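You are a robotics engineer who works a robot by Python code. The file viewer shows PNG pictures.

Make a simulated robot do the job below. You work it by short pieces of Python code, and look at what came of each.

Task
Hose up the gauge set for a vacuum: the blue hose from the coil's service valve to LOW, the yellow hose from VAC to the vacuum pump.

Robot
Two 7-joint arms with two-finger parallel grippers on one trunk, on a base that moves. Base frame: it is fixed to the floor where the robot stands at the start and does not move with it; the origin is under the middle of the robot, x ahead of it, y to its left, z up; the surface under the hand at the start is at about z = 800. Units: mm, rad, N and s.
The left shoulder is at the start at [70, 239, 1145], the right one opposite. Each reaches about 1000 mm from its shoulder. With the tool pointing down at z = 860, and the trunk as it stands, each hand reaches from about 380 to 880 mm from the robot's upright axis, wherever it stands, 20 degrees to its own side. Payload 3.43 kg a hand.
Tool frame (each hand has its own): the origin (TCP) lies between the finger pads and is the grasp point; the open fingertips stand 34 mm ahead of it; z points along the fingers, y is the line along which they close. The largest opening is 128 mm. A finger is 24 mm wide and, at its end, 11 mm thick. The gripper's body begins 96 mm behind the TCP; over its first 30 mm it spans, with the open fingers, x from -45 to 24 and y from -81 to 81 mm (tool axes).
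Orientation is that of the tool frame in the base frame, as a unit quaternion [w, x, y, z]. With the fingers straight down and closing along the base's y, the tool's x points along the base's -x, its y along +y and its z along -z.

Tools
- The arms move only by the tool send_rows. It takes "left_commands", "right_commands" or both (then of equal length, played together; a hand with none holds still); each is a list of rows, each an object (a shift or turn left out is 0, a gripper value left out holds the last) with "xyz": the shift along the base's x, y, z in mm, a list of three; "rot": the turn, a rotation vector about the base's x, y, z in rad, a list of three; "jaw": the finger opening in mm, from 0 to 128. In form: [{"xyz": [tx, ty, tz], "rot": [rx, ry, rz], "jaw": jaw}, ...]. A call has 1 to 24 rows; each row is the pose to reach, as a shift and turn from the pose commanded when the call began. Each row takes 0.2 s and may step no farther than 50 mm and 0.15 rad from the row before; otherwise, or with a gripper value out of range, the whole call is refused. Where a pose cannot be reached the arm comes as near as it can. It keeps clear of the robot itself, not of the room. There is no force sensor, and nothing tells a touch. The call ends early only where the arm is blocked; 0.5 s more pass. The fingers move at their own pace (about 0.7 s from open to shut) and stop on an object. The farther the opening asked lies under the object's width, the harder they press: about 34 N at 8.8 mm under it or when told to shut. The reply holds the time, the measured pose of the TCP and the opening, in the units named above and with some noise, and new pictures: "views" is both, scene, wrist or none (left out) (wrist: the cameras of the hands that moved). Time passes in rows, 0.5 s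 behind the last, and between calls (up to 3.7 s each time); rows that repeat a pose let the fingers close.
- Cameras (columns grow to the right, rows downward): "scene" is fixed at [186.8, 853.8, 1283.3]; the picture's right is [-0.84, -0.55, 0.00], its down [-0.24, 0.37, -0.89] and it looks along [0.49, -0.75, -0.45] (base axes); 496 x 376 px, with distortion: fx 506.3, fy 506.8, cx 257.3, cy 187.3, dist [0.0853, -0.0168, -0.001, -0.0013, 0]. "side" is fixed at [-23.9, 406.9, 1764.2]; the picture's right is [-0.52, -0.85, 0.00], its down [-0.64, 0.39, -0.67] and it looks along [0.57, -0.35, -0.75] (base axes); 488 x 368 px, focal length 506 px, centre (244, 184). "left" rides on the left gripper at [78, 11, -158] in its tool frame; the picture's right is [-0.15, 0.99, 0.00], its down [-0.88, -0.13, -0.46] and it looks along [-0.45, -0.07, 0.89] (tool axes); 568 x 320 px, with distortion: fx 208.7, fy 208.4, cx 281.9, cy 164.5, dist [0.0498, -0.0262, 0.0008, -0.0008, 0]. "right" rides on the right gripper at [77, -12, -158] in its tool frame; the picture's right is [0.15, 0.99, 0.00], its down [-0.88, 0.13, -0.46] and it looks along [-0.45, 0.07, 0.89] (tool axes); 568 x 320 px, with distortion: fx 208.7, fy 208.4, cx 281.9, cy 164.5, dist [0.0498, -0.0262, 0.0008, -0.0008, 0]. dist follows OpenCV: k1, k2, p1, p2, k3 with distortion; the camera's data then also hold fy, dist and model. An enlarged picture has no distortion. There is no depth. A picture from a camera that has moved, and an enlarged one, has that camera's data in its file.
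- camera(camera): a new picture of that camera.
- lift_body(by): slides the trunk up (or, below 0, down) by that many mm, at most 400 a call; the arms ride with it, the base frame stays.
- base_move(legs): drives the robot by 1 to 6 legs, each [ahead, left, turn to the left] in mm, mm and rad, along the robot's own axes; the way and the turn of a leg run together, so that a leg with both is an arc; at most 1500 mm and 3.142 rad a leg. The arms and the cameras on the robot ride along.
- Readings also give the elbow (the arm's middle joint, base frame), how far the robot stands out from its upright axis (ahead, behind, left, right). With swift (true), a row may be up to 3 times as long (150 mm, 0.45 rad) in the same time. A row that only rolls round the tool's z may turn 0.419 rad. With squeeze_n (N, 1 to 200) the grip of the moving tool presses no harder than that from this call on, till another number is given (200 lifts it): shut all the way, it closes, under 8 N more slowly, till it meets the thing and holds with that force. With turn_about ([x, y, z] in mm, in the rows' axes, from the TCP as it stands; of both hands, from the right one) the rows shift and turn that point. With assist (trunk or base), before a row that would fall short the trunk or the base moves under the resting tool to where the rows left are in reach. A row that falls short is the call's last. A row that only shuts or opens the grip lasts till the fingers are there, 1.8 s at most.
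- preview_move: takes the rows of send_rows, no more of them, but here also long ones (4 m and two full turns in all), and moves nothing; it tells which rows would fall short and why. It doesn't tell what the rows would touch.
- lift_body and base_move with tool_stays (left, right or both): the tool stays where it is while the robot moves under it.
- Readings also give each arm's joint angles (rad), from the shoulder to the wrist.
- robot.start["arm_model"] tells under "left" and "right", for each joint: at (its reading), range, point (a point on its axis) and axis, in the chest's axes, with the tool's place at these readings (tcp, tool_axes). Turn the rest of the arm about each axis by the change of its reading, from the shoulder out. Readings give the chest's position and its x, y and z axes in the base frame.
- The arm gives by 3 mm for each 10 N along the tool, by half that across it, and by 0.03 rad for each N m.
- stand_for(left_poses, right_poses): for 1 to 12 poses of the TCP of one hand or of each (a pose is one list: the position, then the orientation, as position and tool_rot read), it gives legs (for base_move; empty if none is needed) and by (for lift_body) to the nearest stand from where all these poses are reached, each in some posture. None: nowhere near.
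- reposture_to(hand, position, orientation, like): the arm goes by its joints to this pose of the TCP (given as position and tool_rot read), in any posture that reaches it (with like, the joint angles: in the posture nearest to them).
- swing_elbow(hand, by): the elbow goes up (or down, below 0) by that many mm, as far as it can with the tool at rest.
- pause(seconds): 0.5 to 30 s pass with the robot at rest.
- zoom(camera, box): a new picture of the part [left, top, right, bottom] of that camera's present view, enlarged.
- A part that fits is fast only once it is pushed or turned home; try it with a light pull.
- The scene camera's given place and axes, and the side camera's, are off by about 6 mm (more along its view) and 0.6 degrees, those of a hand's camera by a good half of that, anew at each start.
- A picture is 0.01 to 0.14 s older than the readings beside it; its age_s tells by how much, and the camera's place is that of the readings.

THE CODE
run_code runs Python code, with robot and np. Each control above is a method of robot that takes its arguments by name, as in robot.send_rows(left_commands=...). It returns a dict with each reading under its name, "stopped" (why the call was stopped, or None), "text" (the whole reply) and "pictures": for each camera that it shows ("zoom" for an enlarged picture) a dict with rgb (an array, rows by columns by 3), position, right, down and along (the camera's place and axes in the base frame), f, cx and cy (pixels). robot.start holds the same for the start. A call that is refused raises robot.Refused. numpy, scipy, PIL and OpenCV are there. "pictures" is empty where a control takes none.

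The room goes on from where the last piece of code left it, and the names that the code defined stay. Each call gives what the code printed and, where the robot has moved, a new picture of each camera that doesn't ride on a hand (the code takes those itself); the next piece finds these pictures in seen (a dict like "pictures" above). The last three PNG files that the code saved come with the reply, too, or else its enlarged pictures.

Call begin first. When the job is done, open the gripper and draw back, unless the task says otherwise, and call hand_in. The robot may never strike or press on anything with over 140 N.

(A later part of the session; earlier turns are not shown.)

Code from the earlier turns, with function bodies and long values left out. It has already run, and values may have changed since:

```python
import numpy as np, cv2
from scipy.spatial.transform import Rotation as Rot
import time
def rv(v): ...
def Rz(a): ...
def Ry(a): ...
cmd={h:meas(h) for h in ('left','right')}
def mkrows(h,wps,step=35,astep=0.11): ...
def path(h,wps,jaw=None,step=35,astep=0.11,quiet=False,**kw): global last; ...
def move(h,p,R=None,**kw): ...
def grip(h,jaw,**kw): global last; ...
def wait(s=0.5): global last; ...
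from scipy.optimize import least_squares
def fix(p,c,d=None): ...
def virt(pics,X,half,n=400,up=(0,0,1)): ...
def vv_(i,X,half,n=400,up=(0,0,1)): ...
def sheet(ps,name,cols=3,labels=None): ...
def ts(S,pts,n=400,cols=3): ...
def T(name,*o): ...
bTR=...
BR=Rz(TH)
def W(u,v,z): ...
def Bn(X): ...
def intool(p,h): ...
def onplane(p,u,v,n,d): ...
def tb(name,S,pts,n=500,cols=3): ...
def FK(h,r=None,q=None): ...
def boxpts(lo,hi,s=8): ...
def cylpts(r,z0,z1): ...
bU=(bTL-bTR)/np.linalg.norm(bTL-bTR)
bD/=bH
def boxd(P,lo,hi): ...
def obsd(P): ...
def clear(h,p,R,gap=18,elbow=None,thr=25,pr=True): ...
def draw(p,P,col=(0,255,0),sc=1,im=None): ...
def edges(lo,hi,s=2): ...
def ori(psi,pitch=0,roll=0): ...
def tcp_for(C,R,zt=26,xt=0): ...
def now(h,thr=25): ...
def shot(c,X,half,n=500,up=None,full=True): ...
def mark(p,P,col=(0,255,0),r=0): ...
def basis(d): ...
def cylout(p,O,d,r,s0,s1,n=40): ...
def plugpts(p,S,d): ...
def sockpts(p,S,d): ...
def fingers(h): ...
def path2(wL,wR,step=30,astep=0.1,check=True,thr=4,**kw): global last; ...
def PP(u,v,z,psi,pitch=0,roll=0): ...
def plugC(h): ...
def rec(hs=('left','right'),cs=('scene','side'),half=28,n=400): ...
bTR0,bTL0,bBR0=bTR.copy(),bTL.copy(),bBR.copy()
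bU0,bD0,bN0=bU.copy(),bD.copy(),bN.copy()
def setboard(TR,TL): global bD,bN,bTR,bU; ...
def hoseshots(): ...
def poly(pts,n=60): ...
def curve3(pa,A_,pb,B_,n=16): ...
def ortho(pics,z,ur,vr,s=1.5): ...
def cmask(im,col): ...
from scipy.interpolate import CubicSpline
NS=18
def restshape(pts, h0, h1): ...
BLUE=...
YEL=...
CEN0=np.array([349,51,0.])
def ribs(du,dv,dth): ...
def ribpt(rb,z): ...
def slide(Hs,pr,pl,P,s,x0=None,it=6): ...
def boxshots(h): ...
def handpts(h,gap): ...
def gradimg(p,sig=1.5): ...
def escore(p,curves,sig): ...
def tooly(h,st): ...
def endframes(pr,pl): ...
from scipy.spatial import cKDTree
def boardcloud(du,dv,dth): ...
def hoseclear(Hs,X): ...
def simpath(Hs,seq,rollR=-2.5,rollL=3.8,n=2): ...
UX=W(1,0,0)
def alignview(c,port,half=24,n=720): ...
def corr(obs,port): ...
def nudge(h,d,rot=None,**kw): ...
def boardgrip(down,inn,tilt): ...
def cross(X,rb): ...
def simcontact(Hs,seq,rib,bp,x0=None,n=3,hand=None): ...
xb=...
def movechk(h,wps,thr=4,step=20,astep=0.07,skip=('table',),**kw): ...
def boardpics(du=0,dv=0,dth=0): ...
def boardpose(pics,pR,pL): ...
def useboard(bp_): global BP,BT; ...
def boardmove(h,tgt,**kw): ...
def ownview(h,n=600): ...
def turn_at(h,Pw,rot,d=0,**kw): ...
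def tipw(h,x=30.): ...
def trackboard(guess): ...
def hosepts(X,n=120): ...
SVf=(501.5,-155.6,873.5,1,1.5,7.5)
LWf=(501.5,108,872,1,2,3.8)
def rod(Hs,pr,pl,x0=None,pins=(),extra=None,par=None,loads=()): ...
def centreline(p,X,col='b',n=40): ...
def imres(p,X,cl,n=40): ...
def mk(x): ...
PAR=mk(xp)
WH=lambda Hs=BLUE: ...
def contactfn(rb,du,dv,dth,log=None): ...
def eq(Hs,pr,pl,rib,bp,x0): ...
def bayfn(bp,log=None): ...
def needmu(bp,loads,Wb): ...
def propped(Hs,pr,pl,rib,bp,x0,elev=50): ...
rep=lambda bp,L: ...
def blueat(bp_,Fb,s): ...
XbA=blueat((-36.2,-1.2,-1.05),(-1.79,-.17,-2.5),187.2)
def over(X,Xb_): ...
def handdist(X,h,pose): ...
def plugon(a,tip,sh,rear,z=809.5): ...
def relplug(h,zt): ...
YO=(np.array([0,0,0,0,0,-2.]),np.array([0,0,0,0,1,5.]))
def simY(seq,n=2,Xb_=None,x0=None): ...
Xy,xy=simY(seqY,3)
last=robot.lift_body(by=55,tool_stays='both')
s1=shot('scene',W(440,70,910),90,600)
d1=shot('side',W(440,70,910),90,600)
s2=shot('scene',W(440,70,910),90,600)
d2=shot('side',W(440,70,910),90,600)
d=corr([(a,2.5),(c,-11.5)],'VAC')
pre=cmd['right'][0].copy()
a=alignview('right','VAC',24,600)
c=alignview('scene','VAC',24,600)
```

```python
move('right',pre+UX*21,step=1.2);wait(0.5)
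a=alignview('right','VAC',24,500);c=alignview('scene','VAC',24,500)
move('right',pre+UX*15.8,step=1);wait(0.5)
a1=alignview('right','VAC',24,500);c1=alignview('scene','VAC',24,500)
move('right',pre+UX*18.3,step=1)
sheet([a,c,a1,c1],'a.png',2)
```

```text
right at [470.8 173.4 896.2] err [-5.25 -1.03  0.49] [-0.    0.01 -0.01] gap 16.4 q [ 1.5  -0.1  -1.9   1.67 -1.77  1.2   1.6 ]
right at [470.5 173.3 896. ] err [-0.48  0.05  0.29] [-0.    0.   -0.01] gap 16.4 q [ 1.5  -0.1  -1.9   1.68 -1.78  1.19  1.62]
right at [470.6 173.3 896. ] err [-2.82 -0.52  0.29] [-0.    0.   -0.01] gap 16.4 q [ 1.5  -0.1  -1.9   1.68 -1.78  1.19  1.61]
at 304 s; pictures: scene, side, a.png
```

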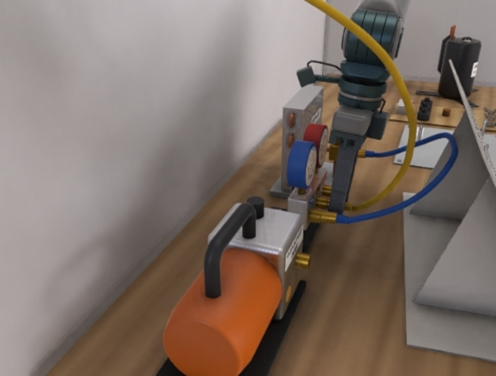

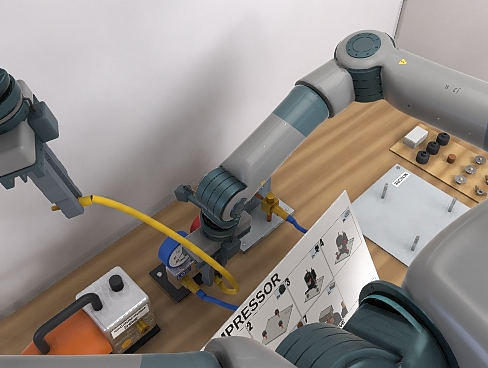

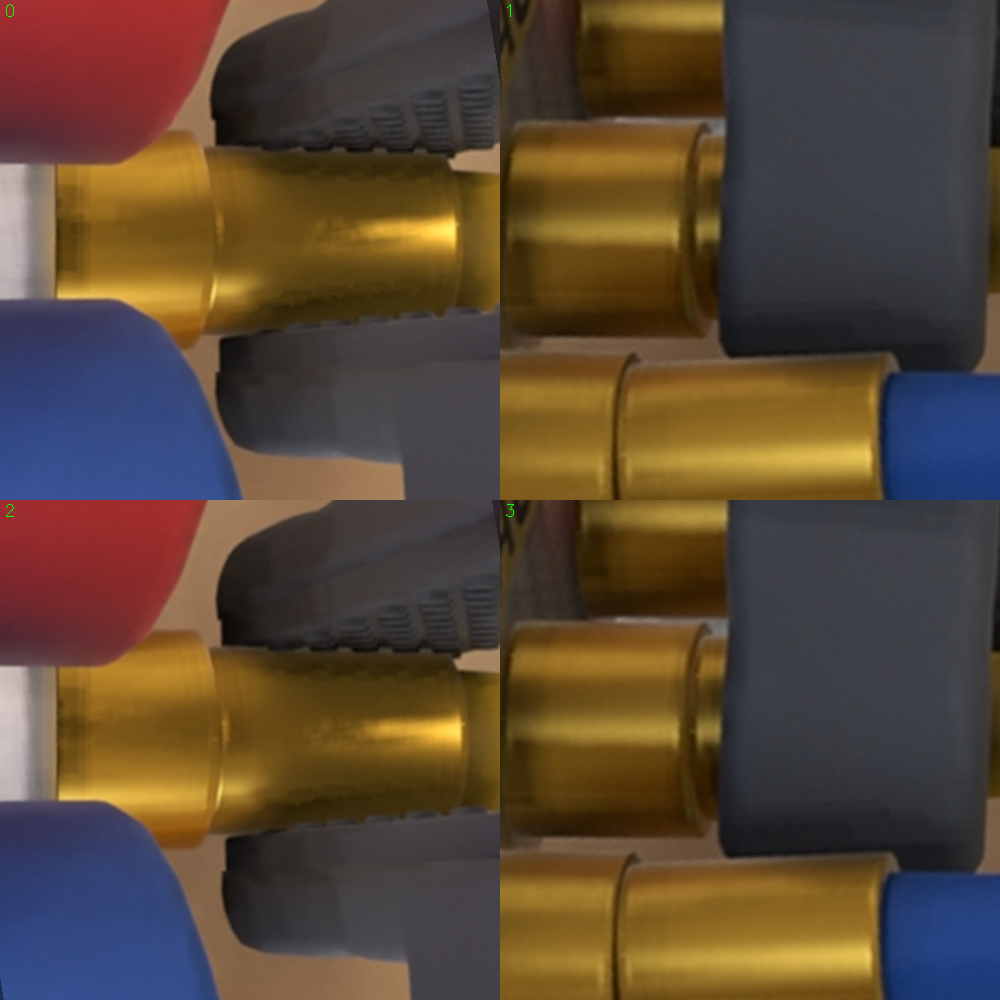

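```python
grip('right',29);wait(0.5)
p,R=cmd['right'];Xy,xy,_=rod(YEL,(501.5,64,872,0,2,2),np.array((555,255,1218,62,12,0))+YO[1],xy)
wps=[(p+W(0,0,30),R),(W(495,50,970),ori(0,-2,6)),(W(495,-20,1060),ori(0,0,10)),(W(480,-200,1120),ori(0,0,15))]
T_=cKDTree(hosepts(Xy,150)[15:]);print('hand to yellow',min(T_.query(np.vstack(list(handpts('right',29).values()))@R_.T+p_)[0].min() for p_,R_ in mkrows('right',wps,20)))
movechk('right',wps,thr=1.5,step=15);now('right');wait(0.5)
c=alignview('scene','VAC',32,500);b=alignview('side','VAC',32,500);sheet([c,b,shot('scene',W(430,60,980),190,500)],'a.png',3);useboard(trackboard(BP))
```

```text
right gap 29.4 None
hand to yellow 44.40543959332864
right min clearance (3.8, 'fing', 'pVAC')
right at [ 510.9  -85.4 1121.5] err [-1.85  1.14  1.5 ] [-0.  0. -0.] gap 29.4 q [ 1.74  0.65 -1.59  2.03 -1.31  1.34  1.15]
right bench [ 478.46 -198.47 1121.5 ] elbow [ 308.94 -555.43 1340.7 ] upper (298, 'comp')
right [(98.6, 'fing', 'board')]
tracked [-56.61  -5.53  -5.34]
board turn -5.3 [('back', array([-55.2, -14.3]), 57.1), ('centre', array([-56.6,  -5.5]), 56.9), ('front', array([-58.1,   3.2]), 58.2)]
at 312 s; pictures: scene, side, a.png
```

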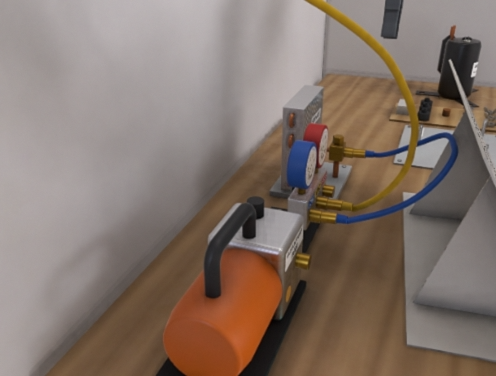

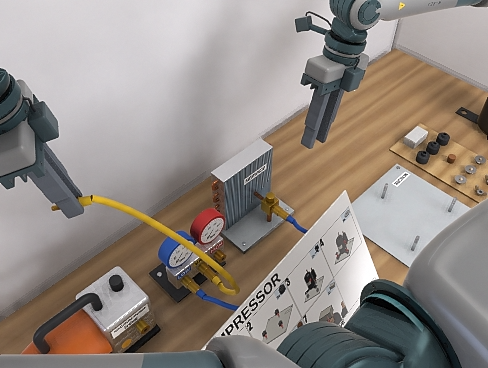

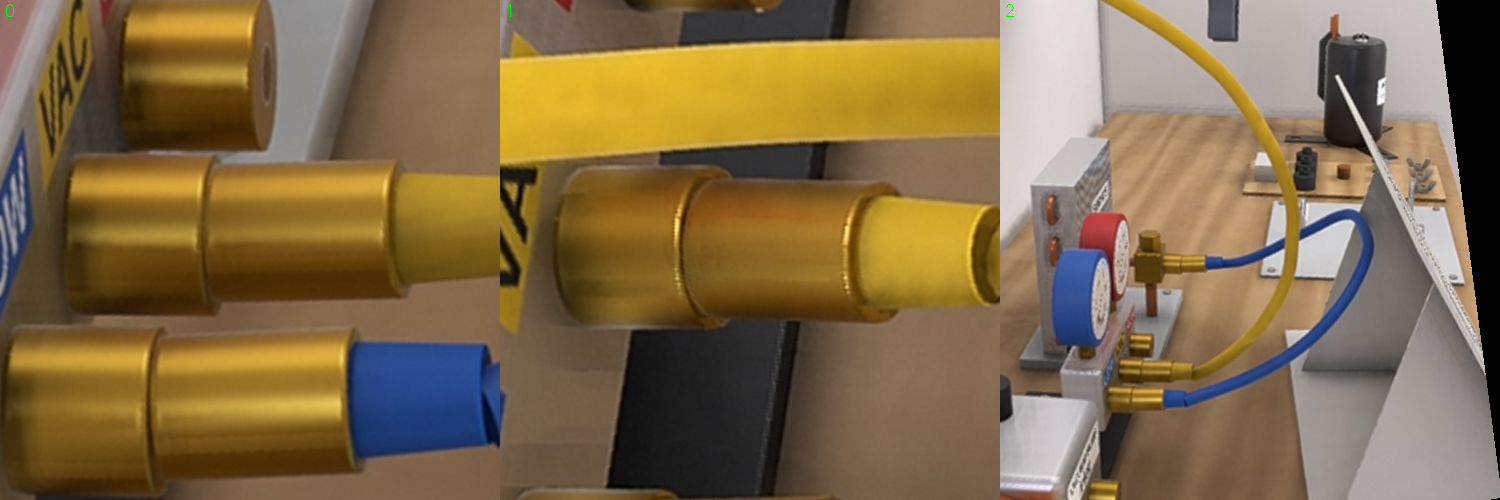

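```python
C_,RB=boardgrip(45,15,15);pB=tcp_for(C_,RB,15)+RB[:,1]*1.5
move('right',W(420,-300,1090),ori(0,0,30),jaw=40)
p1,R1=cmd['right'];w=Rot.from_matrix(RB@R1.T).as_rotvec();p2=pB-RB[:,2]*110
path('right',[((p1+p2)/2,rv(w/2)@R1),(p2,RB)]);now('right')
move('right',pB-RB[:,2]*60,RB,step=15);wait(0.5)
def boardrel(zoff):
    v=shot('right',C_,70,400);q=intool(v['raw'],'right');w_=virt([q],np.array([0,0,zoff]),50,700,(1,0,0))
    Rl=RB.T;E=np.vstack([(Rl@(bTR-C_))+[0,0,15+zoff]+np.linspace(0,120,60)[:,None]*(Rl@bD),(Rl@(bTR-C_))+[0,0,15+zoff]+np.linspace(0,200,60)[:,None]*(Rl@bU)]);E[:,1]=0
    return mark(w_,E,(255,0,0),1)
sheet([boardrel(60)],'a.png',1)
```

```text
right at [ 475.  -196.2 1091.6] err [-1.86  1.3   1.6 ] [-0.01  0.   -0.  ] gap 40.5 q [ 1.57  1.05 -1.52  2.13 -1.19  1.22  0.81]
right at [ 424.2 -170.2 1057.8] err [-2.6  -0.54  2.12] [-0.    0.01 -0.01] gap 40.5 q [ 0.98  1.05 -1.24  1.9  -0.54  1.22 -1.03]
right bench [ 374.86 -261.52 1057.8 ] elbow [ 137.73 -644.5  1151.6 ] upper (131, 'comp')
right [(71.3, 'fing', 'board')]
right at [ 401.4 -124.7 1046.3] err [-2.96  1.72  1.9 ] [-0.    0.01 -0.01] gap 40.5 q [ 0.97  1.01 -1.28  1.99 -0.59  1.09 -0.99]
at 319 s; pictures: scene, side, a.png
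```

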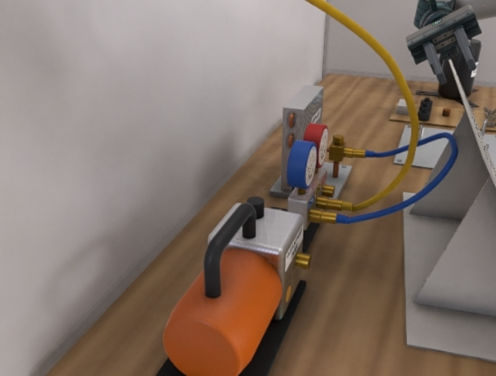

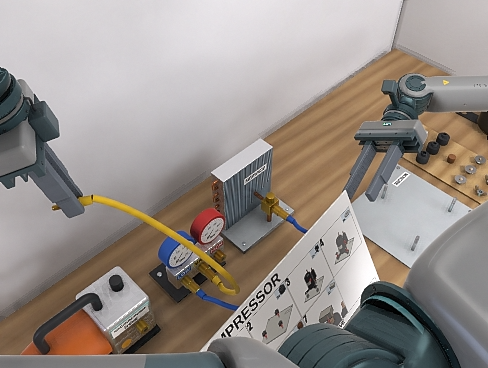

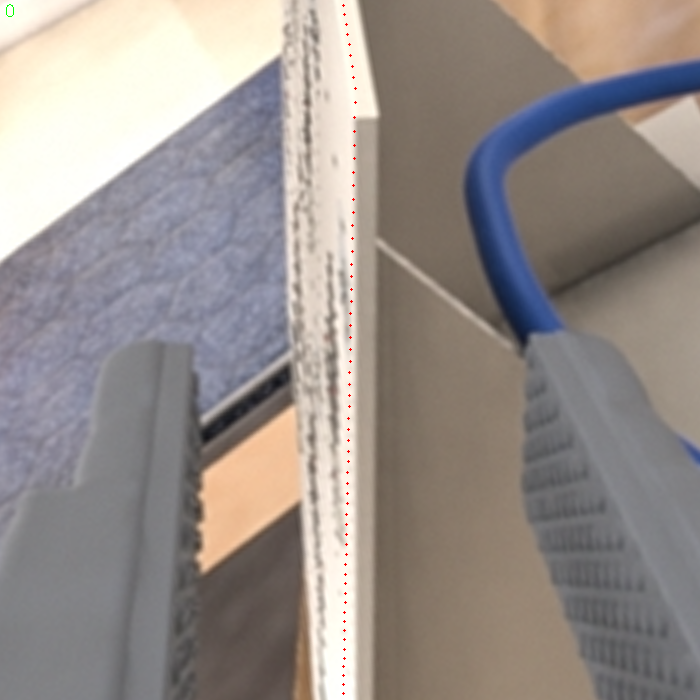

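```python
pB=pB+RB[:,1]*2.0;RB=RB@rv([0,0,-0.01])
move('right',pB,RB,step=10)
grip('right',0,squeeze_n=200);wait(0.5)
useboard(trackboard(BP));s0=shot('scene',W(400,-20,930),150,500)
boardmove('right',(-40,-2,-2));wait(0.5);s1=shot('scene',W(400,-20,930),150,500)
boardmove('right',(-22,0,0));wait(0.5);s2=shot('scene',W(400,-20,930),150,500);trackboard(BP)
sheet([s0,s1,s2],'a.png',3)
```

```text
right at [ 377.2  -73.2 1031.2] err [-1.87  0.76  1.37] [-0.  0.  0.] gap 40.5 q [ 0.94  0.93 -1.32  2.07 -0.69  0.95 -0.93]
right gap 2.7 None
tracked [-57.31  -5.52  -5.23]
board turn -5.2 [('back', array([-56. , -14.1]), 57.7), ('centre', array([-57.3,  -5.5]), 57.6), ('front', array([-58.7,   3. ]), 58.8)]
right at [ 402.1  -60.6 1031.8] err [-3.23 -0.18  1.97] [-0.01  0.01  0.01] gap 2.4 q [ 0.98  0.84 -1.31  1.96 -0.67  1.04 -0.93]
board turn -2.0 [('back', array([-39.4,  -5.3]), 39.7), ('centre', array([-40.,  -2.]), 40.0), ('front', array([-40.6,   1.3]), 40.7)]
right at [ 425.5  -49.9 1030.7] err [-3.05  0.37  0.87] [-0.01  0.    0.01] gap 2.8 q [ 1.02  0.78 -1.32  1.86 -0.65  1.12 -0.96]
board turn 0.0 [('back', array([-22.,  -0.]), 22.0), ('centre', array([-22.,  -0.]), 22.0), ('front', array([-22.,  -0.]), 22.0)]
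tracked [-28.68  -1.02   1.06]
at 327 s; pictures: scene, side, a.png
```

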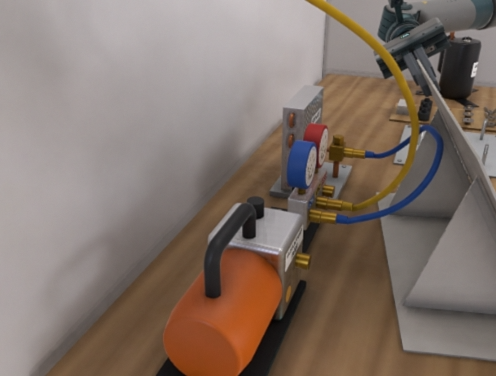

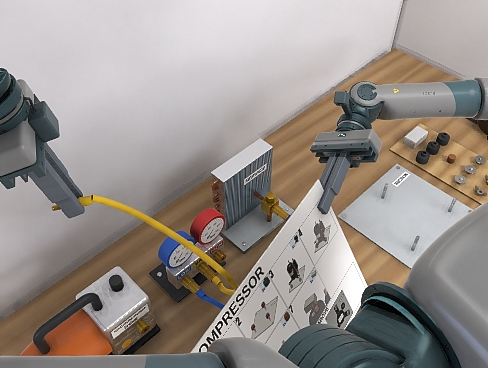

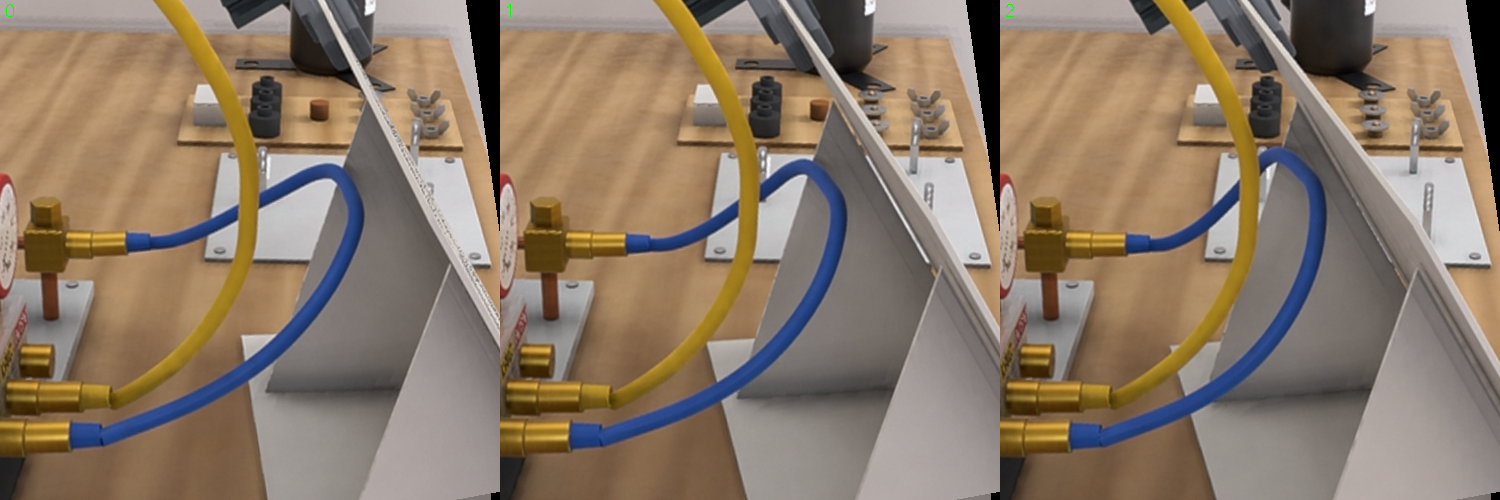

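```python
useboard((-28.7,-1,1.0));BPcmd=(-22,0,0)
VRf=(501.5,64,872,0,2,2)
def simland(seq,bp,x0,n=3,Xb_=XbA):
    prev=None
    for pl in seq:
        pl=np.array(pl,float)
        for t in ([1] if prev is None else np.arange(1,n+1)/n):
            b_=pl if prev is None else prev+(pl-prev)*t
            X,x0,P,Fc=eq(YEL,VRf,b_+YO[1],'L',bp,x0)
            print(b_.round(0),'cross',P.round(0),'F',Fc.round(1),'apex',X[X[:,0].argmin()].round(0),'top',X[:,2].max().round(),'blue',over(X,Xb_),hoseclear(YEL,X)[2],clear('left',*PP(*b_),18,pr=False)[0])
        prev=pl
    return X,x0
seqL=[(555,255,1218,62,12,0),(545,290,1110,40,30,5),(500,275,1030,20,30,10),(475,250,950,8,15,5),(467,231,872,0,0,0),(487,231,872,0,0,0)]
Xy2,xy2=simland(seqL,BP,xy)
```

```text
board turn 1.0 [('back', array([-29. ,   0.6]), 29.1), ('centre', array([-28.7,  -1. ]), 28.7), ('front', array([-28.3,  -2.6]), 28.5)]
[ 555.  255. 1218.   62.   12.    0.] cross [ 541.  229. 1224.] F [0. 0. 0.] apex [ 403.  103. 1027.] top 1224.0 blue 7.2 (50, 'pVAC') (115.3, 'cam', 'wall')
[ 552.  267. 1182.   55.   18.    2.] cross [ 522.  224. 1186.] F [0. 0. 0.] apex [ 386.  108. 1017.] top 1191.0 blue 1.8 (51, 'pVAC') (90.9, 'cam', 'wall')
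[ 548.  278. 1146.   47.   24.    3.] cross [ 471.  212. 1144.] F [0. 0. 0.] apex [ 373.  125. 1029.] top 1158.0 blue -5.5 (52, 'pVAC') (67.7, 'cam', 'wall')
[ 545.  290. 1110.   40.   30.    5.] cross [ 408.  198. 1096.] F [0. 0. 0.] apex [ 362.  134. 1017.] top 1126.0 blue -12.4 (52, 'pVAC') (46.0, 'wrist', 'wall')
[ 530.  285. 1083.   33.   30.    7.] cross [ 375.  191. 1069.] F [0. 0. 0.] apex [ 344.  131. 1002.] top 1100.0 blue -20.8 (53, 'pVAC') (48.8, 'wrist', 'wall')
[ 515.  280. 1057.   27.   30.    8.] cross [ 349.  185. 1043.] F [0. 0. 0.] apex [328. 128. 986.] top 1076.0 blue -27.4 (54, 'pVAC') (55.3, 'wrist', 'wall')
[ 500.  275. 1030.   20.   30.   10.] cross [ 323.  179. 1010.] F [-0.3 -0.1  0.2] apex [312. 147. 981.] top 1050.0 blue -31.2 (54, 'pVAC') (62.6, 'fing', 'handle')
[ 492.  267. 1003.   16.   25.    8.] cross [ 325.  179. 1003.] F [-2.5  0.6  0.6] apex [304. 131. 965.] top 1024.0 blue -36.7 (55, 'pVAC') (59.2, 'fing', 'handle')
[483. 258. 977.  12.  20.   7.] cross [331. 181. 990.] F [-3.2  1.2  0.7] apex [297. 115. 948.] top 997.0 blue -39.9 (56, 'pVAC') (47.1, 'fing', 'pump')
[475. 250. 950.   8.  15.   5.] cross [336. 182. 973.] F [-3.8  2.2  0.5] apex [291. 102. 932.] top 974.0 blue -41.8 (56, 'pVAC') (35.9, 'fing', 'pump')
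[472. 244. 924.   5.  10.   3.] cross [343. 184. 951.] F [-3.5  2.8  0.2] apex [287.  92. 923.] top 951.0 blue -42.9 (56, 'pVAC') (32.9, 'fing', 'pump')
[470. 237. 898.   3.   5.   2.] cross [351. 185. 925.] F [-3.3  4.  -0.4] apex [284.  85. 915.] top 930.0 blue -43.6 (56, 'pVAC') (21.5, 'fing', 'pPUMP')
[467. 231. 872.   0.   0.   0.] cross [372. 190. 871.] F [-2.8  5.  -0.5] apex [279.  79. 857.] top 873.0 blue -44.6 (46, 'table') (22.6, 'fing', 'pPUMP')
[474. 231. 872.   0.   0.   0.] cross [376. 191. 867.] F [-2.5  4.7 -0.4] apex [281.  83. 850.] top 873.0 blue -44.6 (40, 'table') (15.9, 'fing', 'pPUMP')
[480. 231. 872.   0.   0.   0.] cross [377. 191. 866.] F [-2.4  4.7 -0.4] apex [284.  88. 848.] top 873.0 blue -44.5 (39, 'table') (9.3, 'fing', 'pPUMP')
[487. 231. 872.   0.   0.   0.] cross [379. 192. 865.] F [-2.3  4.8 -0.4] apex [286.  92. 847.] top 873.0 blue -44.4 (37, 'table') (2.6, 'fing', 'pPUMP')
at 327 s; pictures: none, as the robot has not moved
```

```python
CS=CubicSpline(np.arange(NS+1),np.eye(NS+1))
SD=np.linspace(0,NS,91);SP0=CS(SD);SP1=CS(SD,1)
def linegap(Y,T_,f,e,sg):
    """signed gap between sampled curve and a straight edge"""
    r=Y-f;dd=r-np.outer(r@e,e);k=np.argmin((dd*dd).sum(1));t=T_[k]/np.linalg.norm(T_[k]);n=np.cross(t,e);n*=sg/np.linalg.norm(n);return r[k]@n,n,k,np.linalg.norm(dd[k])
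def duo(ends,bp,xs,fr=None,log=None,yrib=True):
    du,dv,dth=bp;rb=ribs(*bp);nb=Rz(11.8+dth)[:,0];TRb=CEN0+Rz(dth)@(Bn(bTR0)-CEN0)+[du,dv,0];nB=Rz(dth)@Bn(bN0);nB*=np.sign(nB@nb)
    EI=1e4;w=PAR['g']*EI/200.**3;C=[]
    for Hs,(pr,pl) in zip((BLUE,YEL),ends):
        (A_,Ra),(B_,Rb)=endframes(pr,pl);l=(Hs['L']+PAR['dL'])/NS;lj=np.r_[PAR['le'],np.full(NS-1,l),PAR['le']]
        C.append((A_,B_,Rot.from_matrix(Ra[None]),Rot.from_matrix(Rb[None]),l,np.sqrt(EI/lj[:,None]*np.array([PAR['tw'],1,1])),Rot.from_rotvec(Hs['rest'].as_rotvec()*PAR['rs']).inv()))
    Wh=WH()
    def f(x,lg=None):
        r=[];XX=[];RR=[]
        for i,(A_,B_,ra,rb_,l,K,ri) in enumerate(C):
            Rs=xs[i]*Rot.from_rotvec(x[i*54:i*54+54].reshape(-1,3));al=Rot.concatenate([ra,Rs,rb_]);X=np.vstack([A_,A_+np.cumsum(Rs.as_matrix()[:,:,0]*l,0)]);XX.append(X);RR.append(Rs)
            r+=[((ri*(al[:-1].inv()*al[1:])).as_rotvec()*K).ravel(),10*(X[-1]-B_),np.sqrt(2*w*l*(X[1:,2]-500))]
        Ys=[SP0@X for X in XX];Ts=[SP1@X for X in XX];L=[]
        for i,key in enumerate('RL'):
            f_,t_=rb[key];e=(t_-f_)/np.linalg.norm(t_-f_);g,n,k,dist=linegap(Ys[i],Ts[i],f_,e,1)
            g=min(0,g-6.8) if (dist<40 and Ys[i][k,2]<1012) else 0;r.append([g])
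            gb=np.minimum(0,(XX[i]-TRb)@nB-7)*(XX[i][:,2]<1072);gt=np.minimum(0,XX[i][:,2]-811);r+=[gb,gt]
            if g<0: L.append((key,Ys[i][k],g*n/Wh,k,e,Ts[i][k]))
            if gb.sum()<0: L.append(('sheet'+key,XX[i][gb.argmin()],gb.sum()*nB/Wh))
            if fr and key in fr: r.append([np.sqrt(2*(2000-(Ys[i][fr[key][0]]-[400,0,900])@fr[key][1]*Wh))])
        D=((Ys[1][:55,None]-Ys[0][None,40:])**2).sum(2);i,j=np.unravel_index(D.argmin(),D.shape);j+=40;n=np.cross(Ts[1][i],Ts[0][j]);n/=-np.linalg.norm(n)
        g=min(0,(Ys[1][i]-Ys[0][j])@n-11) if D.min()<900 else 0;r.append([g])
        if lg is not None: lg.update(X=XX,R=RR,L=L,yb=(Ys[1][i],g*n/Wh))
        return np.concatenate(r)
    x=least_squares(f,np.zeros(108),method='lm',xtol=1e-9,ftol=1e-12,max_nfev=5000).x;lg={};f(x,lg)
    lg['loads']=[(l_[1],l_[2]) for l_ in lg['L']]+[((SP0@lg['X']['RL'.index(k)])[v[0]],-v[1]) for k,v in (fr or {}).items()]
    return lg
def show(lg,bp,tag=''):
    print(tag,[(l_[0],l_[1].round(0).tolist(),l_[2].round(1).tolist()) for l_ in lg['L']],'y-on-b',lg['yb'][0].round(0),lg['yb'][1].round(1),'Yapex',lg['X'][1][lg['X'][1][:,0].argmin()].round(0),'mu',rep(bp,lg['loads']))
_,xbb,_,_=eq(BLUE,SVf,LWf,'R',BP,xb);xs=[xbb,xy];t0=time.time();prev=None;track=[]
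for pl in seqL:
    pl=np.array(pl,float)
    for t in ([1] if prev is None else (1/3,2/3,1)):
        b_=pl if prev is None else prev+(pl-prev)*t
        lg=duo([(SVf,LWf),(VRf,b_+YO[1])],BP,xs);xs=lg['R'];show(lg,BP,str(b_.round(0)));track.append((b_,xs))
    prev=pl
print(time.time()-t0)
```

```text
[ 555.  255. 1218.   62.   12.    0.] [('R', [380.0, -68.0, 989.0], [-3.1, -0.4, -1.0])] y-on-b [441.  79. 904.] [ 0. -0.  0.] Yapex [ 403.  103. 1027.] mu [0.92 0.76 0.49]
[ 552.  267. 1182.   55.   18.    2.] [('R', [380.0, -68.0, 989.0], [-3.1, -0.4, -1.0])] y-on-b [411.  82. 932.] [ 0. -0.  0.] Yapex [ 386.  108. 1017.] mu [0.92 0.76 0.49]
[ 548.  278. 1146.   47.   24.    3.] [('R', [379.0, -66.0, 988.0], [-3.2, -0.5, -1.1])] y-on-b [401.  84. 935.] [-0.2  0.  -0.1] Yapex [ 374.  123. 1031.] mu [0.93 0.77 0.51]
[ 545.  290. 1110.   40.   30.    5.] [('R', [379.0, -64.0, 987.0], [-3.4, -0.7, -1.1])] y-on-b [398.  84. 932.] [-0.4  0.  -0.4] Yapex [ 365.  128. 1023.] mu [0.95 0.8  0.54]
[ 530.  285. 1083.   33.   30.    7.] [('R', [381.0, -66.0, 984.0], [-3.7, -0.9, -1.2])] y-on-b [387.  79. 936.] [-0.7 -0.1 -0.6] Yapex [ 350.  120. 1016.] mu [1.   0.84 0.59]
[ 515.  280. 1057.   27.   30.    8.] [('R', [382.0, -64.0, 978.0], [-4.2, -1.5, -1.4]), ('sheetL', [337.0, 160.0, 1031.0], [-1.4, -0.3, 0.9])] y-on-b [376.  77. 929.] [-1.  -0.2 -1.1] Yapex [332. 123. 996.] mu [0.94 0.83 0.71]
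[ 500.  275. 1030.   20.   30.   10.] [('R', [385.0, -67.0, 970.0], [-4.6, -2.1, -1.6]), ('L', [319.0, 173.0, 1006.0], [-0.3, 0.1, -0.1]), ('sheetL', [318.0, 169.0, 1003.0], [-2.3, -0.5, 1.4])] y-on-b [365.  79. 920.] [-1.2 -0.5 -1.6] Yapex [314. 149. 988.] mu [0.97 0.87 0.75]
[ 492.  267. 1003.   16.   25.    8.] [('R', [389.0, -65.0, 956.0], [-5.2, -3.1, -1.9]), ('L', [320.0, 174.0, 1003.0], [-1.1, 0.6, -0.3]), ('sheetL', [313.0, 153.0, 989.0], [-4.2, -1.0, 2.6])] y-on-b [345.  66. 923.] [-1.4 -0.4 -1.5] Yapex [310. 131. 976.] mu [1.   0.92 0.82]
[483. 258. 977.  12.  20.   7.] [('R', [393.0, -61.0, 936.0], [-5.7, -4.8, -2.2]), ('L', [322.0, 174.0, 994.0], [-1.5, 1.1, -0.4]), ('sheetL', [305.0, 113.0, 961.0], [-4.6, -1.1, 2.8])] y-on-b [331.  56. 918.] [-1.3 -0.4 -1.3] Yapex [305. 113. 961.] mu [1.29 1.18 1.05]
[475. 250. 950.   8.  15.   5.] [('R', [396.0, -63.0, 932.0], [-6.0, -5.2, -2.3]), ('L', [323.0, 172.0, 984.0], [-1.6, 1.1, -0.4]), ('sheetL', [305.0, 97.0, 956.0], [-5.5, -1.3, 3.3])] y-on-b [327.  45. 923.] [-1.5 -0.6 -1.2] Yapex [305.  97. 956.] mu [1.4  1.28 1.14]
[472. 244. 924.   5.  10.   3.] [('R', [382.0, -65.0, 979.0], [-4.3, -1.5, -1.5]), ('L', [321.0, 177.0, 1002.0], [-0.1, 0.0, -0.0]), ('sheetL', [326.0, 120.0, 999.0], [-6.2, -1.4, 3.8])] y-on-b [361.  54. 957.] [-1.1 -0.3 -0.7] Yapex [ 321.  171. 1003.] mu [0.97 0.87 0.76]
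[470. 237. 898.   3.   5.   2.] [('R', [380.0, -64.0, 983.0], [-4.0, -1.2, -1.4]), ('L', [321.0, 177.0, 1000.0], [-0.8, -0.0, -0.2]), ('sheetL', [325.0, 131.0, 1002.0], [-3.0, -0.7, 1.8])] y-on-b [369.  61. 954.] [-0.8 -0.2 -0.7] Yapex [ 322.  156. 1003.] mu [0.88 0.79 0.69]
[467. 231. 872.   0.   0.   0.] [('R', [380.0, -65.0, 983.0], [-3.9, -1.1, -1.3]), ('L', [324.0, 177.0, 991.0], [-1.8, 0.0, -0.6])] y-on-b [372.  63. 951.] [-0.8 -0.2 -0.7] Yapex [323. 162. 995.] mu [0.88 0.77 0.65]
[474. 231. 872.   0.   0.   0.] [('R', [380.0, -64.0, 983.0], [-4.0, -1.1, -1.3]), ('L', [324.0, 175.0, 989.0], [-1.8, 0.0, -0.5])] y-on-b [371.  65. 950.] [-0.8 -0.2 -0.7] Yapex [323. 165. 992.] mu [0.89 0.78 0.66]
[480. 231. 872.   0.   0.   0.] [('R', [380.0, -64.0, 983.0], [-4.0, -1.2, -1.4]), ('L', [325.0, 178.0, 986.0], [-1.7, 0.1, -0.5])] y-on-b [371.  67. 949.] [-0.9 -0.2 -0.7] Yapex [324. 142. 992.] mu [0.9  0.78 0.66]
[487. 231. 872.   0.   0.   0.] [('R', [380.0, -64.0, 982.0], [-4.0, -1.2, -1.4]), ('L', [326.0, 176.0, 984.0], [-1.6, 0.1, -0.5])] y-on-b [370.  68. 948.] [-0.9 -0.2 -0.8] Yapex [324. 146. 989.] mu [0.91 0.79 0.67]
27.128746509552002
at 327 s; pictures: none, as the robot has not moved
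```

```python
def duof(ends,bp,xs,mu=0.65,it=4):
    lg=duo(ends,bp,xs);T={}
    for k in range(it):
        fr={}
        for l_ in lg['L']:
            if l_[0] in 'RL':
                N=np.linalg.norm(l_[2]);T[l_[0]]=0.5*T[l_[0]]+0.5*mu*N if l_[0] in T else 0.7*mu*N;fr[l_[0]]=(l_[3],l_[4]*T[l_[0]])
        lg=duo(ends,bp,lg['R'],fr)
    return lg
xfin=track[-1][1];PUf=(487.5,231,872,0,2,5)
def ends_(b=(0,0),y=(0,0)): return [(SVf[:5]+(7.5-b[0],),LWf[:5]+(3.8+b[1],)),(VRf[:5]+(2-y[0],),PUf[:5]+(5+y[1],))]
for bp_ in [(-35,0,0),(-40,0,0),(-35,-20,0),(-35,15,0),(-35,0,-6),(-35,0,5)]:
    show(duof(ends_(),bp_,xfin),bp_,str(bp_))
bp_=(-36,0,0)
for b,y in [((0,0),(0,30)),((40,40),(0,0)),((75,75),(0,0)),((75,0),(0,0)),((0,75),(0,0)),((0,0),(75,75)),((0,0),(75,0)),((75,75),(75,75))]:
    xs=duo(ends_(tuple(np.array(b)/2),tuple(np.array(y)/2)),bp_,xfin)['R'];show(duof(ends_(b,y),bp_,xs),bp_,str((b,y)))
```

```text
(-35, 0, 0) [('R', [371.0, -64.0, 987.0], [-3.1, -0.8, -1.0]), ('L', [322.0, 177.0, 982.0], [-1.0, 0.1, -0.3])] y-on-b [381.  66. 938.] [-1.  -0.2 -1. ] Yapex [321. 146. 988.] mu [0.49 0.38 0.29]
(-40, 0, 0) [('R', [367.0, -64.0, 983.0], [-3.0, -0.8, -1.0]), ('L', [320.0, 181.0, 976.0], [-1.0, 0.1, -0.3])] y-on-b [375.  66. 939.] [-1.  -0.3 -1.1] Yapex [317. 145. 983.] mu [0.48 0.38 0.28]
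(-35, -20, 0) [('R', [376.0, -85.0, 974.0], [-2.8, -1.1, -1.0]), ('L', [321.0, 160.0, 986.0], [-1.2, 0.0, -0.4])] y-on-b [375.  66. 938.] [-0.6 -0.1 -0.6] Yapex [321. 145. 987.] mu [0.49 0.38 0.29]
(-35, 15, 0) [('R', [370.0, -51.0, 991.0], [-3.3, -0.7, -1.1]), ('L', [324.0, 192.0, 975.0], [-0.9, 0.1, -0.3])] y-on-b [382.  67. 940.] [-1.4 -0.4 -1.4] Yapex [320. 147. 987.] mu [0.5  0.39 0.3 ]
(-35, 0, -6) [('R', [362.0, -69.0, 976.0], [-2.5, -0.6, -0.8]), ('L', [333.0, 177.0, 991.0], [-1.5, 0.2, -0.5])] y-on-b [373.  64. 944.] [-0.5 -0.  -0.5] Yapex [329. 141. 995.] mu [0.46 0.36 0.27]
(-35, 0, 5) [('R', [379.0, -60.0, 994.0], [-3.5, -0.9, -1.2]), ('L', [315.0, 180.0, 972.0], [-0.7, 0.0, -0.2])] y-on-b [385.  69. 935.] [-1.5 -0.6 -1.7] Yapex [314. 175. 974.] mu [0.52 0.4  0.31]
((0, 0), (0, 30)) [('R', [370.0, -64.0, 986.0], [-3.2, -0.9, -1.1]), ('L', [322.0, 177.0, 980.0], [-0.8, 0.1, -0.2])] y-on-b [376.  64. 939.] [-1.2 -0.4 -1.2] Yapex [319. 142. 986.] mu [0.5  0.39 0.29]
((40, 40), (0, 0)) [('R', [371.0, -65.0, 985.0], [-2.7, -0.8, -0.9]), ('L', [322.0, 177.0, 981.0], [-1.0, 0.1, -0.3])] y-on-b [381.  66. 938.] [-1.1 -0.3 -1.1] Yapex [321. 146. 987.] mu [0.47 0.36 0.27]
((75, 75), (0, 0)) [('R', [372.0, -65.0, 983.0], [-2.4, -0.8, -0.8]), ('L', [322.0, 177.0, 981.0], [-1.0, 0.1, -0.3])] y-on-b [381.  66. 938.] [-1.1 -0.3 -1.1] Yapex [320. 147. 987.] mu [0.45 0.35 0.26]
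((75, 0), (0, 0)) [('R', [374.0, -66.0, 977.0], [-2.5, -1.0, -0.9]), ('L', [323.0, 179.0, 979.0], [-1.1, 0.2, -0.3])] y-on-b [370.  66. 940.] [-0.7 -0.2 -0.8] Yapex [319. 143. 985.] mu [0.46 0.35 0.26]
((0, 75), (0, 0)) [('R', [370.0, -70.0, 989.0], [-2.8, -0.4, -0.9]), ('L', [322.0, 179.0, 982.0], [-0.9, 0.0, -0.3])] y-on-b [395.  67. 931.] [-1.5 -0.5 -1.6] Yapex [321. 148. 988.] mu [0.47 0.37 0.27]
((0, 0), (75, 75)) [('R', [370.0, -64.0, 986.0], [-3.0, -0.8, -1.0]), ('L', [324.0, 180.0, 977.0], [-0.6, 0.1, -0.2])] y-on-b [379.  64. 939.] [-1.1 -0.2 -1. ] Yapex [320. 140. 986.] mu [0.48 0.37 0.28]
((0, 0), (75, 0)) [('R', [371.0, -65.0, 986.0], [-2.8, -0.6, -0.9]), ('L', [322.0, 180.0, 982.0], [-1.0, -0.1, -0.3])] y-on-b [389.  73. 935.] [-0.8  0.  -0.7] Yapex [322. 180. 982.] mu [0.47 0.37 0.28]
((75, 75), (75, 75)) [('R', [372.0, -64.0, 983.0], [-2.5, -0.9, -0.8]), ('L', [322.0, 176.0, 979.0], [-0.6, 0.1, -0.2])] y-on-b [380.  65. 940.] [-1.1 -0.3 -1. ] Yapex [320. 140. 986.] mu [0.45 0.34 0.25]
at 327 s; pictures: none, as the robot has not moved
```

```python
def landpath(seq,bp,n=2):
    xs=[xbb,xy];prev=None
    for pl in seq:
        pl=np.array(pl,float)
        for t in ([1] if prev is None else np.arange(1,n+1)/n):
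            b_=pl if prev is None else prev+(pl-prev)*t
            lg=duo([(SVf,LWf),(VRf,b_+YO[1])],bp,xs);xs=lg['R']
            print(b_.round(0),[(l_[0],l_[1].round(0).tolist(),round(np.linalg.norm(l_[2]),1)) for l_ in lg['L']],'yb',round(np.linalg.norm(lg['yb'][1]),1),'apex',lg['X'][1][lg['X'][1][:,0].argmin()].round(0),clear('left',*PP(*b_),18,pr=False)[0])
        prev=pl
    return lg
lg=landpath([(555,255,1218,62,12,0),(560,290,1110,30,15,5),(550,285,1020,10,5,10),(520,262,960,5,-5,10),(478,250,930,3,-8,5),(467,231,872,0,0,0)],(-30,0,0))
print()
lg=landpath([(555,255,1218,62,12,0),(550,310,1100,40,20,5),(520,320,1020,25,10,10),(478,320,940,15,0,10),(465,280,890,8,-5,5),(467,231,872,0,0,0)],(-30,0,0))
```

```text
[ 555.  255. 1218.   62.   12.    0.] [('R', [377.0, -68.0, 987.0], np.float64(3.3))] yb 0.0 apex [ 403.  103. 1027.] (115.3, 'cam', 'wall')
[ 558.  272. 1164.   46.   14.    2.] [('R', [377.0, -67.0, 987.0], np.float64(3.3))] yb 0.1 apex [ 377.  116. 1008.] (76.9, 'cam', 'wall')
[ 560.  290. 1110.   30.   15.    5.] [('R', [378.0, -68.0, 983.0], np.float64(3.7))] yb 0.8 apex [ 362.  145. 1013.] (50.9, 'cam', 'wall')
[ 555.  288. 1065.   20.   10.    8.] [('R', [378.0, -64.0, 981.0], np.float64(4.1))] yb 1.4 apex [345. 150. 994.] (64.1, 'cam', 'wall')
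[ 550.  285. 1020.   10.    5.   10.] [('R', [379.0, -66.0, 977.0], np.float64(4.4))] yb 1.8 apex [333. 158. 973.] (31.6, 'fing', 'handle')
[535. 274. 990.   8.   0.  10.] [('R', [379.0, -63.0, 975.0], np.float64(4.7)), ('L', [326.0, 175.0, 987.0], np.float64(0.5))] yb 1.7 apex [324. 166. 983.] (15.2, 'fing', 'handle')
[520. 262. 960.   5.  -5.  10.] [('R', [379.0, -63.0, 975.0], np.float64(4.8)), ('L', [324.0, 175.0, 991.0], np.float64(1.1))] yb 1.5 apex [320. 150. 986.] (26.4, 'fing', 'pump')
[499. 256. 945.   4.  -6.   8.] [('R', [379.0, -64.0, 976.0], np.float64(4.8)), ('L', [323.0, 177.0, 997.0], np.float64(1.5)), ('sheetL', [319.0, 136.0, 992.0], np.float64(1.9))] yb 1.4 apex [319. 136. 992.] (15.5, 'fing', 'pump')
[478. 250. 930.   3.  -8.   5.] [('R', [379.0, -67.0, 978.0], np.float64(4.4)), ('L', [322.0, 176.0, 1001.0], np.float64(1.3)), ('sheetL', [324.0, 130.0, 999.0], np.float64(4.1))] yb 1.2 apex [ 321.  156. 1002.] (28.3, 'fing', 'pump')
[472. 240. 901.   2.  -4.   2.] [('R', [378.0, -64.0, 981.0], np.float64(4.3)), ('L', [323.0, 179.0, 997.0], np.float64(1.4)), ('sheetL', [325.0, 132.0, 1000.0], np.float64(2.3))] yb 1.0 apex [ 322.  158. 1000.] (20.8, 'fing', 'pPUMP')
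[467. 231. 872.   0.   0.   0.] [('R', [378.0, -65.0, 981.0], np.float64(4.2)), ('L', [325.0, 180.0, 990.0], np.float64(2.0))] yb 1.0 apex [323. 160. 996.] (22.6, 'fing', 'pPUMP')

[ 555.  255. 1218.   62.   12.    0.] [('R', [377.0, -68.0, 987.0], np.float64(3.3))] yb 0.0 apex [ 403.  103. 1027.] (115.3, 'cam', 'wall')
[ 552.  282. 1159.   51.   16.    2.] [('R', [377.0, -67.0, 987.0], np.float64(3.3))] yb 0.1 apex [ 378.  117. 1008.] (84.9, 'cam', 'wall')
[ 550.  310. 1100.   40.   20.    5.] [('R', [378.0, -68.0, 983.0], np.float64(3.7))] yb 0.7 apex [ 363.  144. 1014.] (59.0, 'cam', 'wall')
[ 535.  315. 1060.   32.   15.    8.] [('R', [378.0, -64.0, 981.0], np.float64(4.1))] yb 1.3 apex [344. 146. 997.] (71.2, 'fing', 'handle')
[ 520.  320. 1020.   25.   10.   10.] [('R', [379.0, -66.0, 977.0], np.float64(4.4))] yb 1.7 apex [328. 172. 991.] (39.9, 'fing', 'handle')
[499. 320. 980.  20.   5.  10.] [('R', [379.0, -66.0, 977.0], np.float64(4.5)), ('L', [323.0, 179.0, 997.0], np.float64(0.8))] yb 1.5 apex [322. 159. 991.] (45.3, 'fing', 'handle')
[478. 320. 940.  15.   0.  10.] [('R', [378.0, -63.0, 980.0], np.float64(4.3)), ('L', [323.0, 176.0, 997.0], np.float64(1.6))] yb 1.2 apex [323. 181. 997.] (27.6, 'fing', 'pump')
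[472. 300. 915.  12.  -2.   8.] [('R', [378.0, -64.0, 981.0], np.float64(4.2)), ('L', [323.0, 180.0, 997.0], np.float64(1.9))] yb 1.1 apex [323. 175. 997.] (32.7, 'fing', 'pump')
[465. 280. 890.   8.  -5.   5.] [('R', [378.0, -66.0, 982.0], np.float64(4.1)), ('L', [324.0, 180.0, 994.0], np.float64(2.2))] yb 0.9 apex [324. 174. 995.] (30.4, 'fing', 'pPUMP')
[466. 256. 881.   4.  -2.   2.] [('R', [378.0, -65.0, 982.0], np.float64(4.1)), ('L', [324.0, 177.0, 994.0], np.float64(2.1))] yb 0.9 apex [323. 167. 996.] (22.0, 'fing', 'pPUMP')
[467. 231. 872.   0.   0.   0.] [('R', [378.0, -65.0, 982.0], np.float64(4.2)), ('L', [324.0, 176.0, 992.0], np.float64(2.0))] yb 1.0 apex [323. 161. 996.] (22.6, 'fing', 'pPUMP')
at 327 s; pictures: none, as the robot has not moved
```

```python
import inspect
print({h:(np.round(Bn(cmd[h][0]),1)) for h in cmd})
print(BP)
p1=robot.camera(camera='scene'); p2=robot.camera(camera='side')
from PIL import Image
a=p1['pictures']['scene']['rgb']; b=p2['pictures']['side']['rgb']
Image.fromarray(a).resize((a.shape[1]*2,a.shape[0]*2),Image.LANCZOS).save('a.png')
Image.fromarray(b).resize((b.shape[1]*2,b.shape[0]*2),Image.LANCZOS).save('b.png')
```

```text
{'left': array([ 557.7,  260.1, 1245.4]), 'right': array([ 406.2, -145.7, 1029.8])}
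(-28.7, -1, 1.0)
at 327 s; pictures: a.png, b.png
```

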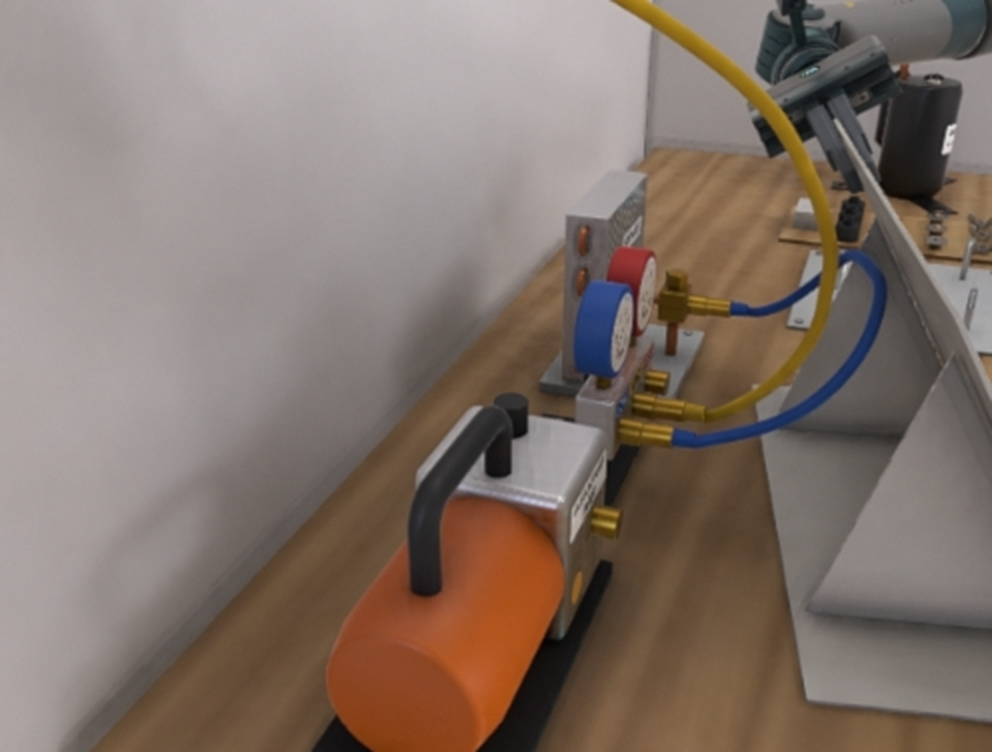

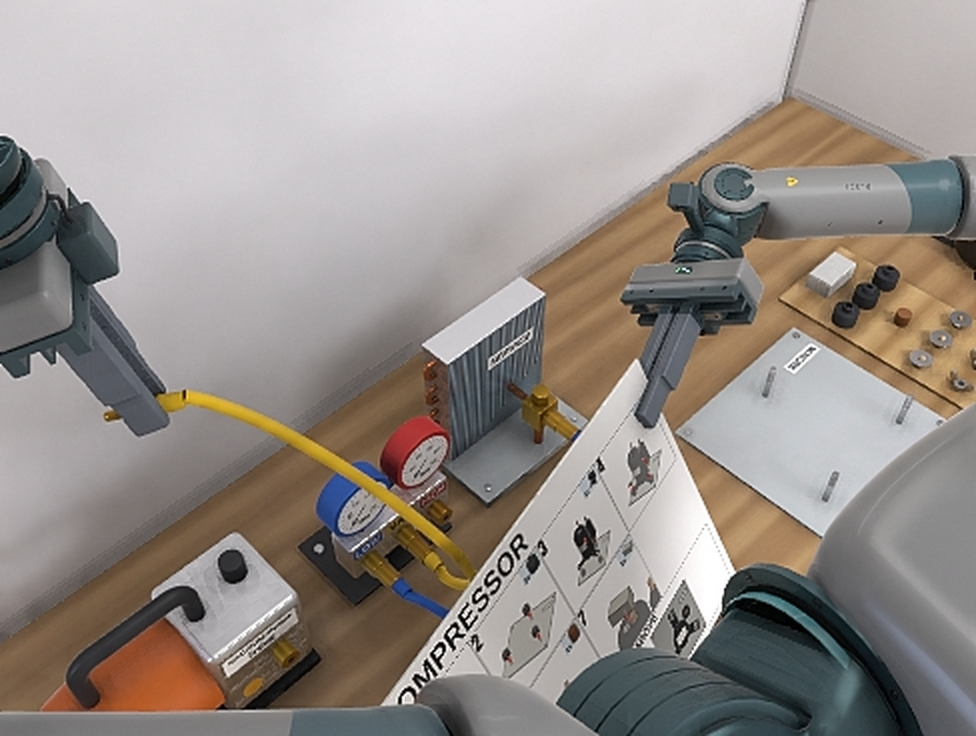

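```python
wp_args=[(550,310,1100,40,20,5),(520,320,1020,25,10,10),(478,320,940,15,0,10),(465,280,890,8,-5,5),(467,231,869,0,0,0)]
for a_ in wp_args:
    p,R=PP(*a_)
    print(a_, np.round(Bn(p),1))
    clear('left',p,R)
print(last['text'][:1500] if isinstance(last,dict) else last)
```

```text
(550, 310, 1100, 40, 20, 5) [ 558.8  314.4 1126.2]
left [(59.0, 'cam', 'wall')]
(520, 320, 1020, 25, 10, 10) [ 526.4  317.7 1047.2]
left [(39.9, 'fing', 'handle')]
(478, 320, 940, 15, 0, 10) [479.3 315.3 967.6]
left [(27.6, 'fing', 'pump')]
(465, 280, 890, 8, -5, 5) [462.9 277.3 917.8]
left [(30.4, 'fing', 'pPUMP')]
(467, 231, 869, 0, 0, 0) [467. 231. 897.]
left [(22.6, 'fing', 'pPUMP')]
clock: 326.9
left_position: [483.1, 377.5, 1246.3]
left_tool_rot: [0.066, 0.788, 0.606, -0.083]
left_finger_gap: 16.3
left_joint angles: [2.388, 1.148, -2.056, 1.906, -1.0, 1.625, 2.04]
left_elbow: [221.8, 619.2, 1412.2]
right_position: [425.5, -50.0, 1030.7]
right_tool_rot: [0.606, -0.543, -0.565, -0.137]
right_finger_gap: 2.8
right_joint angles: [1.018, 0.775, -1.323, 1.859, -0.653, 1.119, -0.956]
right_elbow: [351.8, -518.9, 1113.9]
trunk travel left (down, up): [-759.0, 181.0]
robot x, y, heading: [-1.6, 0.5, -0.002]
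stands out: [612.0, 299.0, 701.0, 594.0]
chest position: [3.2, -0.5, 1277.3]
chest axes: [[1.0, 0.0, -0.0025], [0.0, 1.0, -0.0005], [0.0025, 0.0005, 1.0]]
at 327 s; pictures: none, as the robot has not moved
```

```python
def look2(tag=''):
    p1=robot.camera(camera='scene')['pictures']['scene']; p2=robot.camera(camera='side')['pictures']['side']
    a=p1['rgb']; b=p2['rgb']
    Image.fromarray(a).resize((a.shape[1]*2,a.shape[0]*2),Image.LANCZOS).save('a%s.png'%tag)
    Image.fromarray(b).resize((b.shape[1]*2,b.shape[0]*2),Image.LANCZOS).save('b%s.png'%tag)
r=movechk('left',[PP(*wp_args[0])],step=20,astep=0.07)
now('left')
look2()
```

```text
left min clearance (59.0, 'cam', 'wall')
left at [ 473.2  431.4 1126.2] err [-0.26 -0.98 -0.01] [-0. -0.  0.] gap 16.3 q [ 2.14  1.22 -2.11  1.82 -1.05  1.64  1.49]
left bench [ 558.33  313.51 1126.2 ] elbow [ 363.58  562.88 1357.6 ] upper (199, 'board')
left [(60.0, 'cam', 'wall')]
at 329 s; pictures: scene, side, a.png, b.png
```

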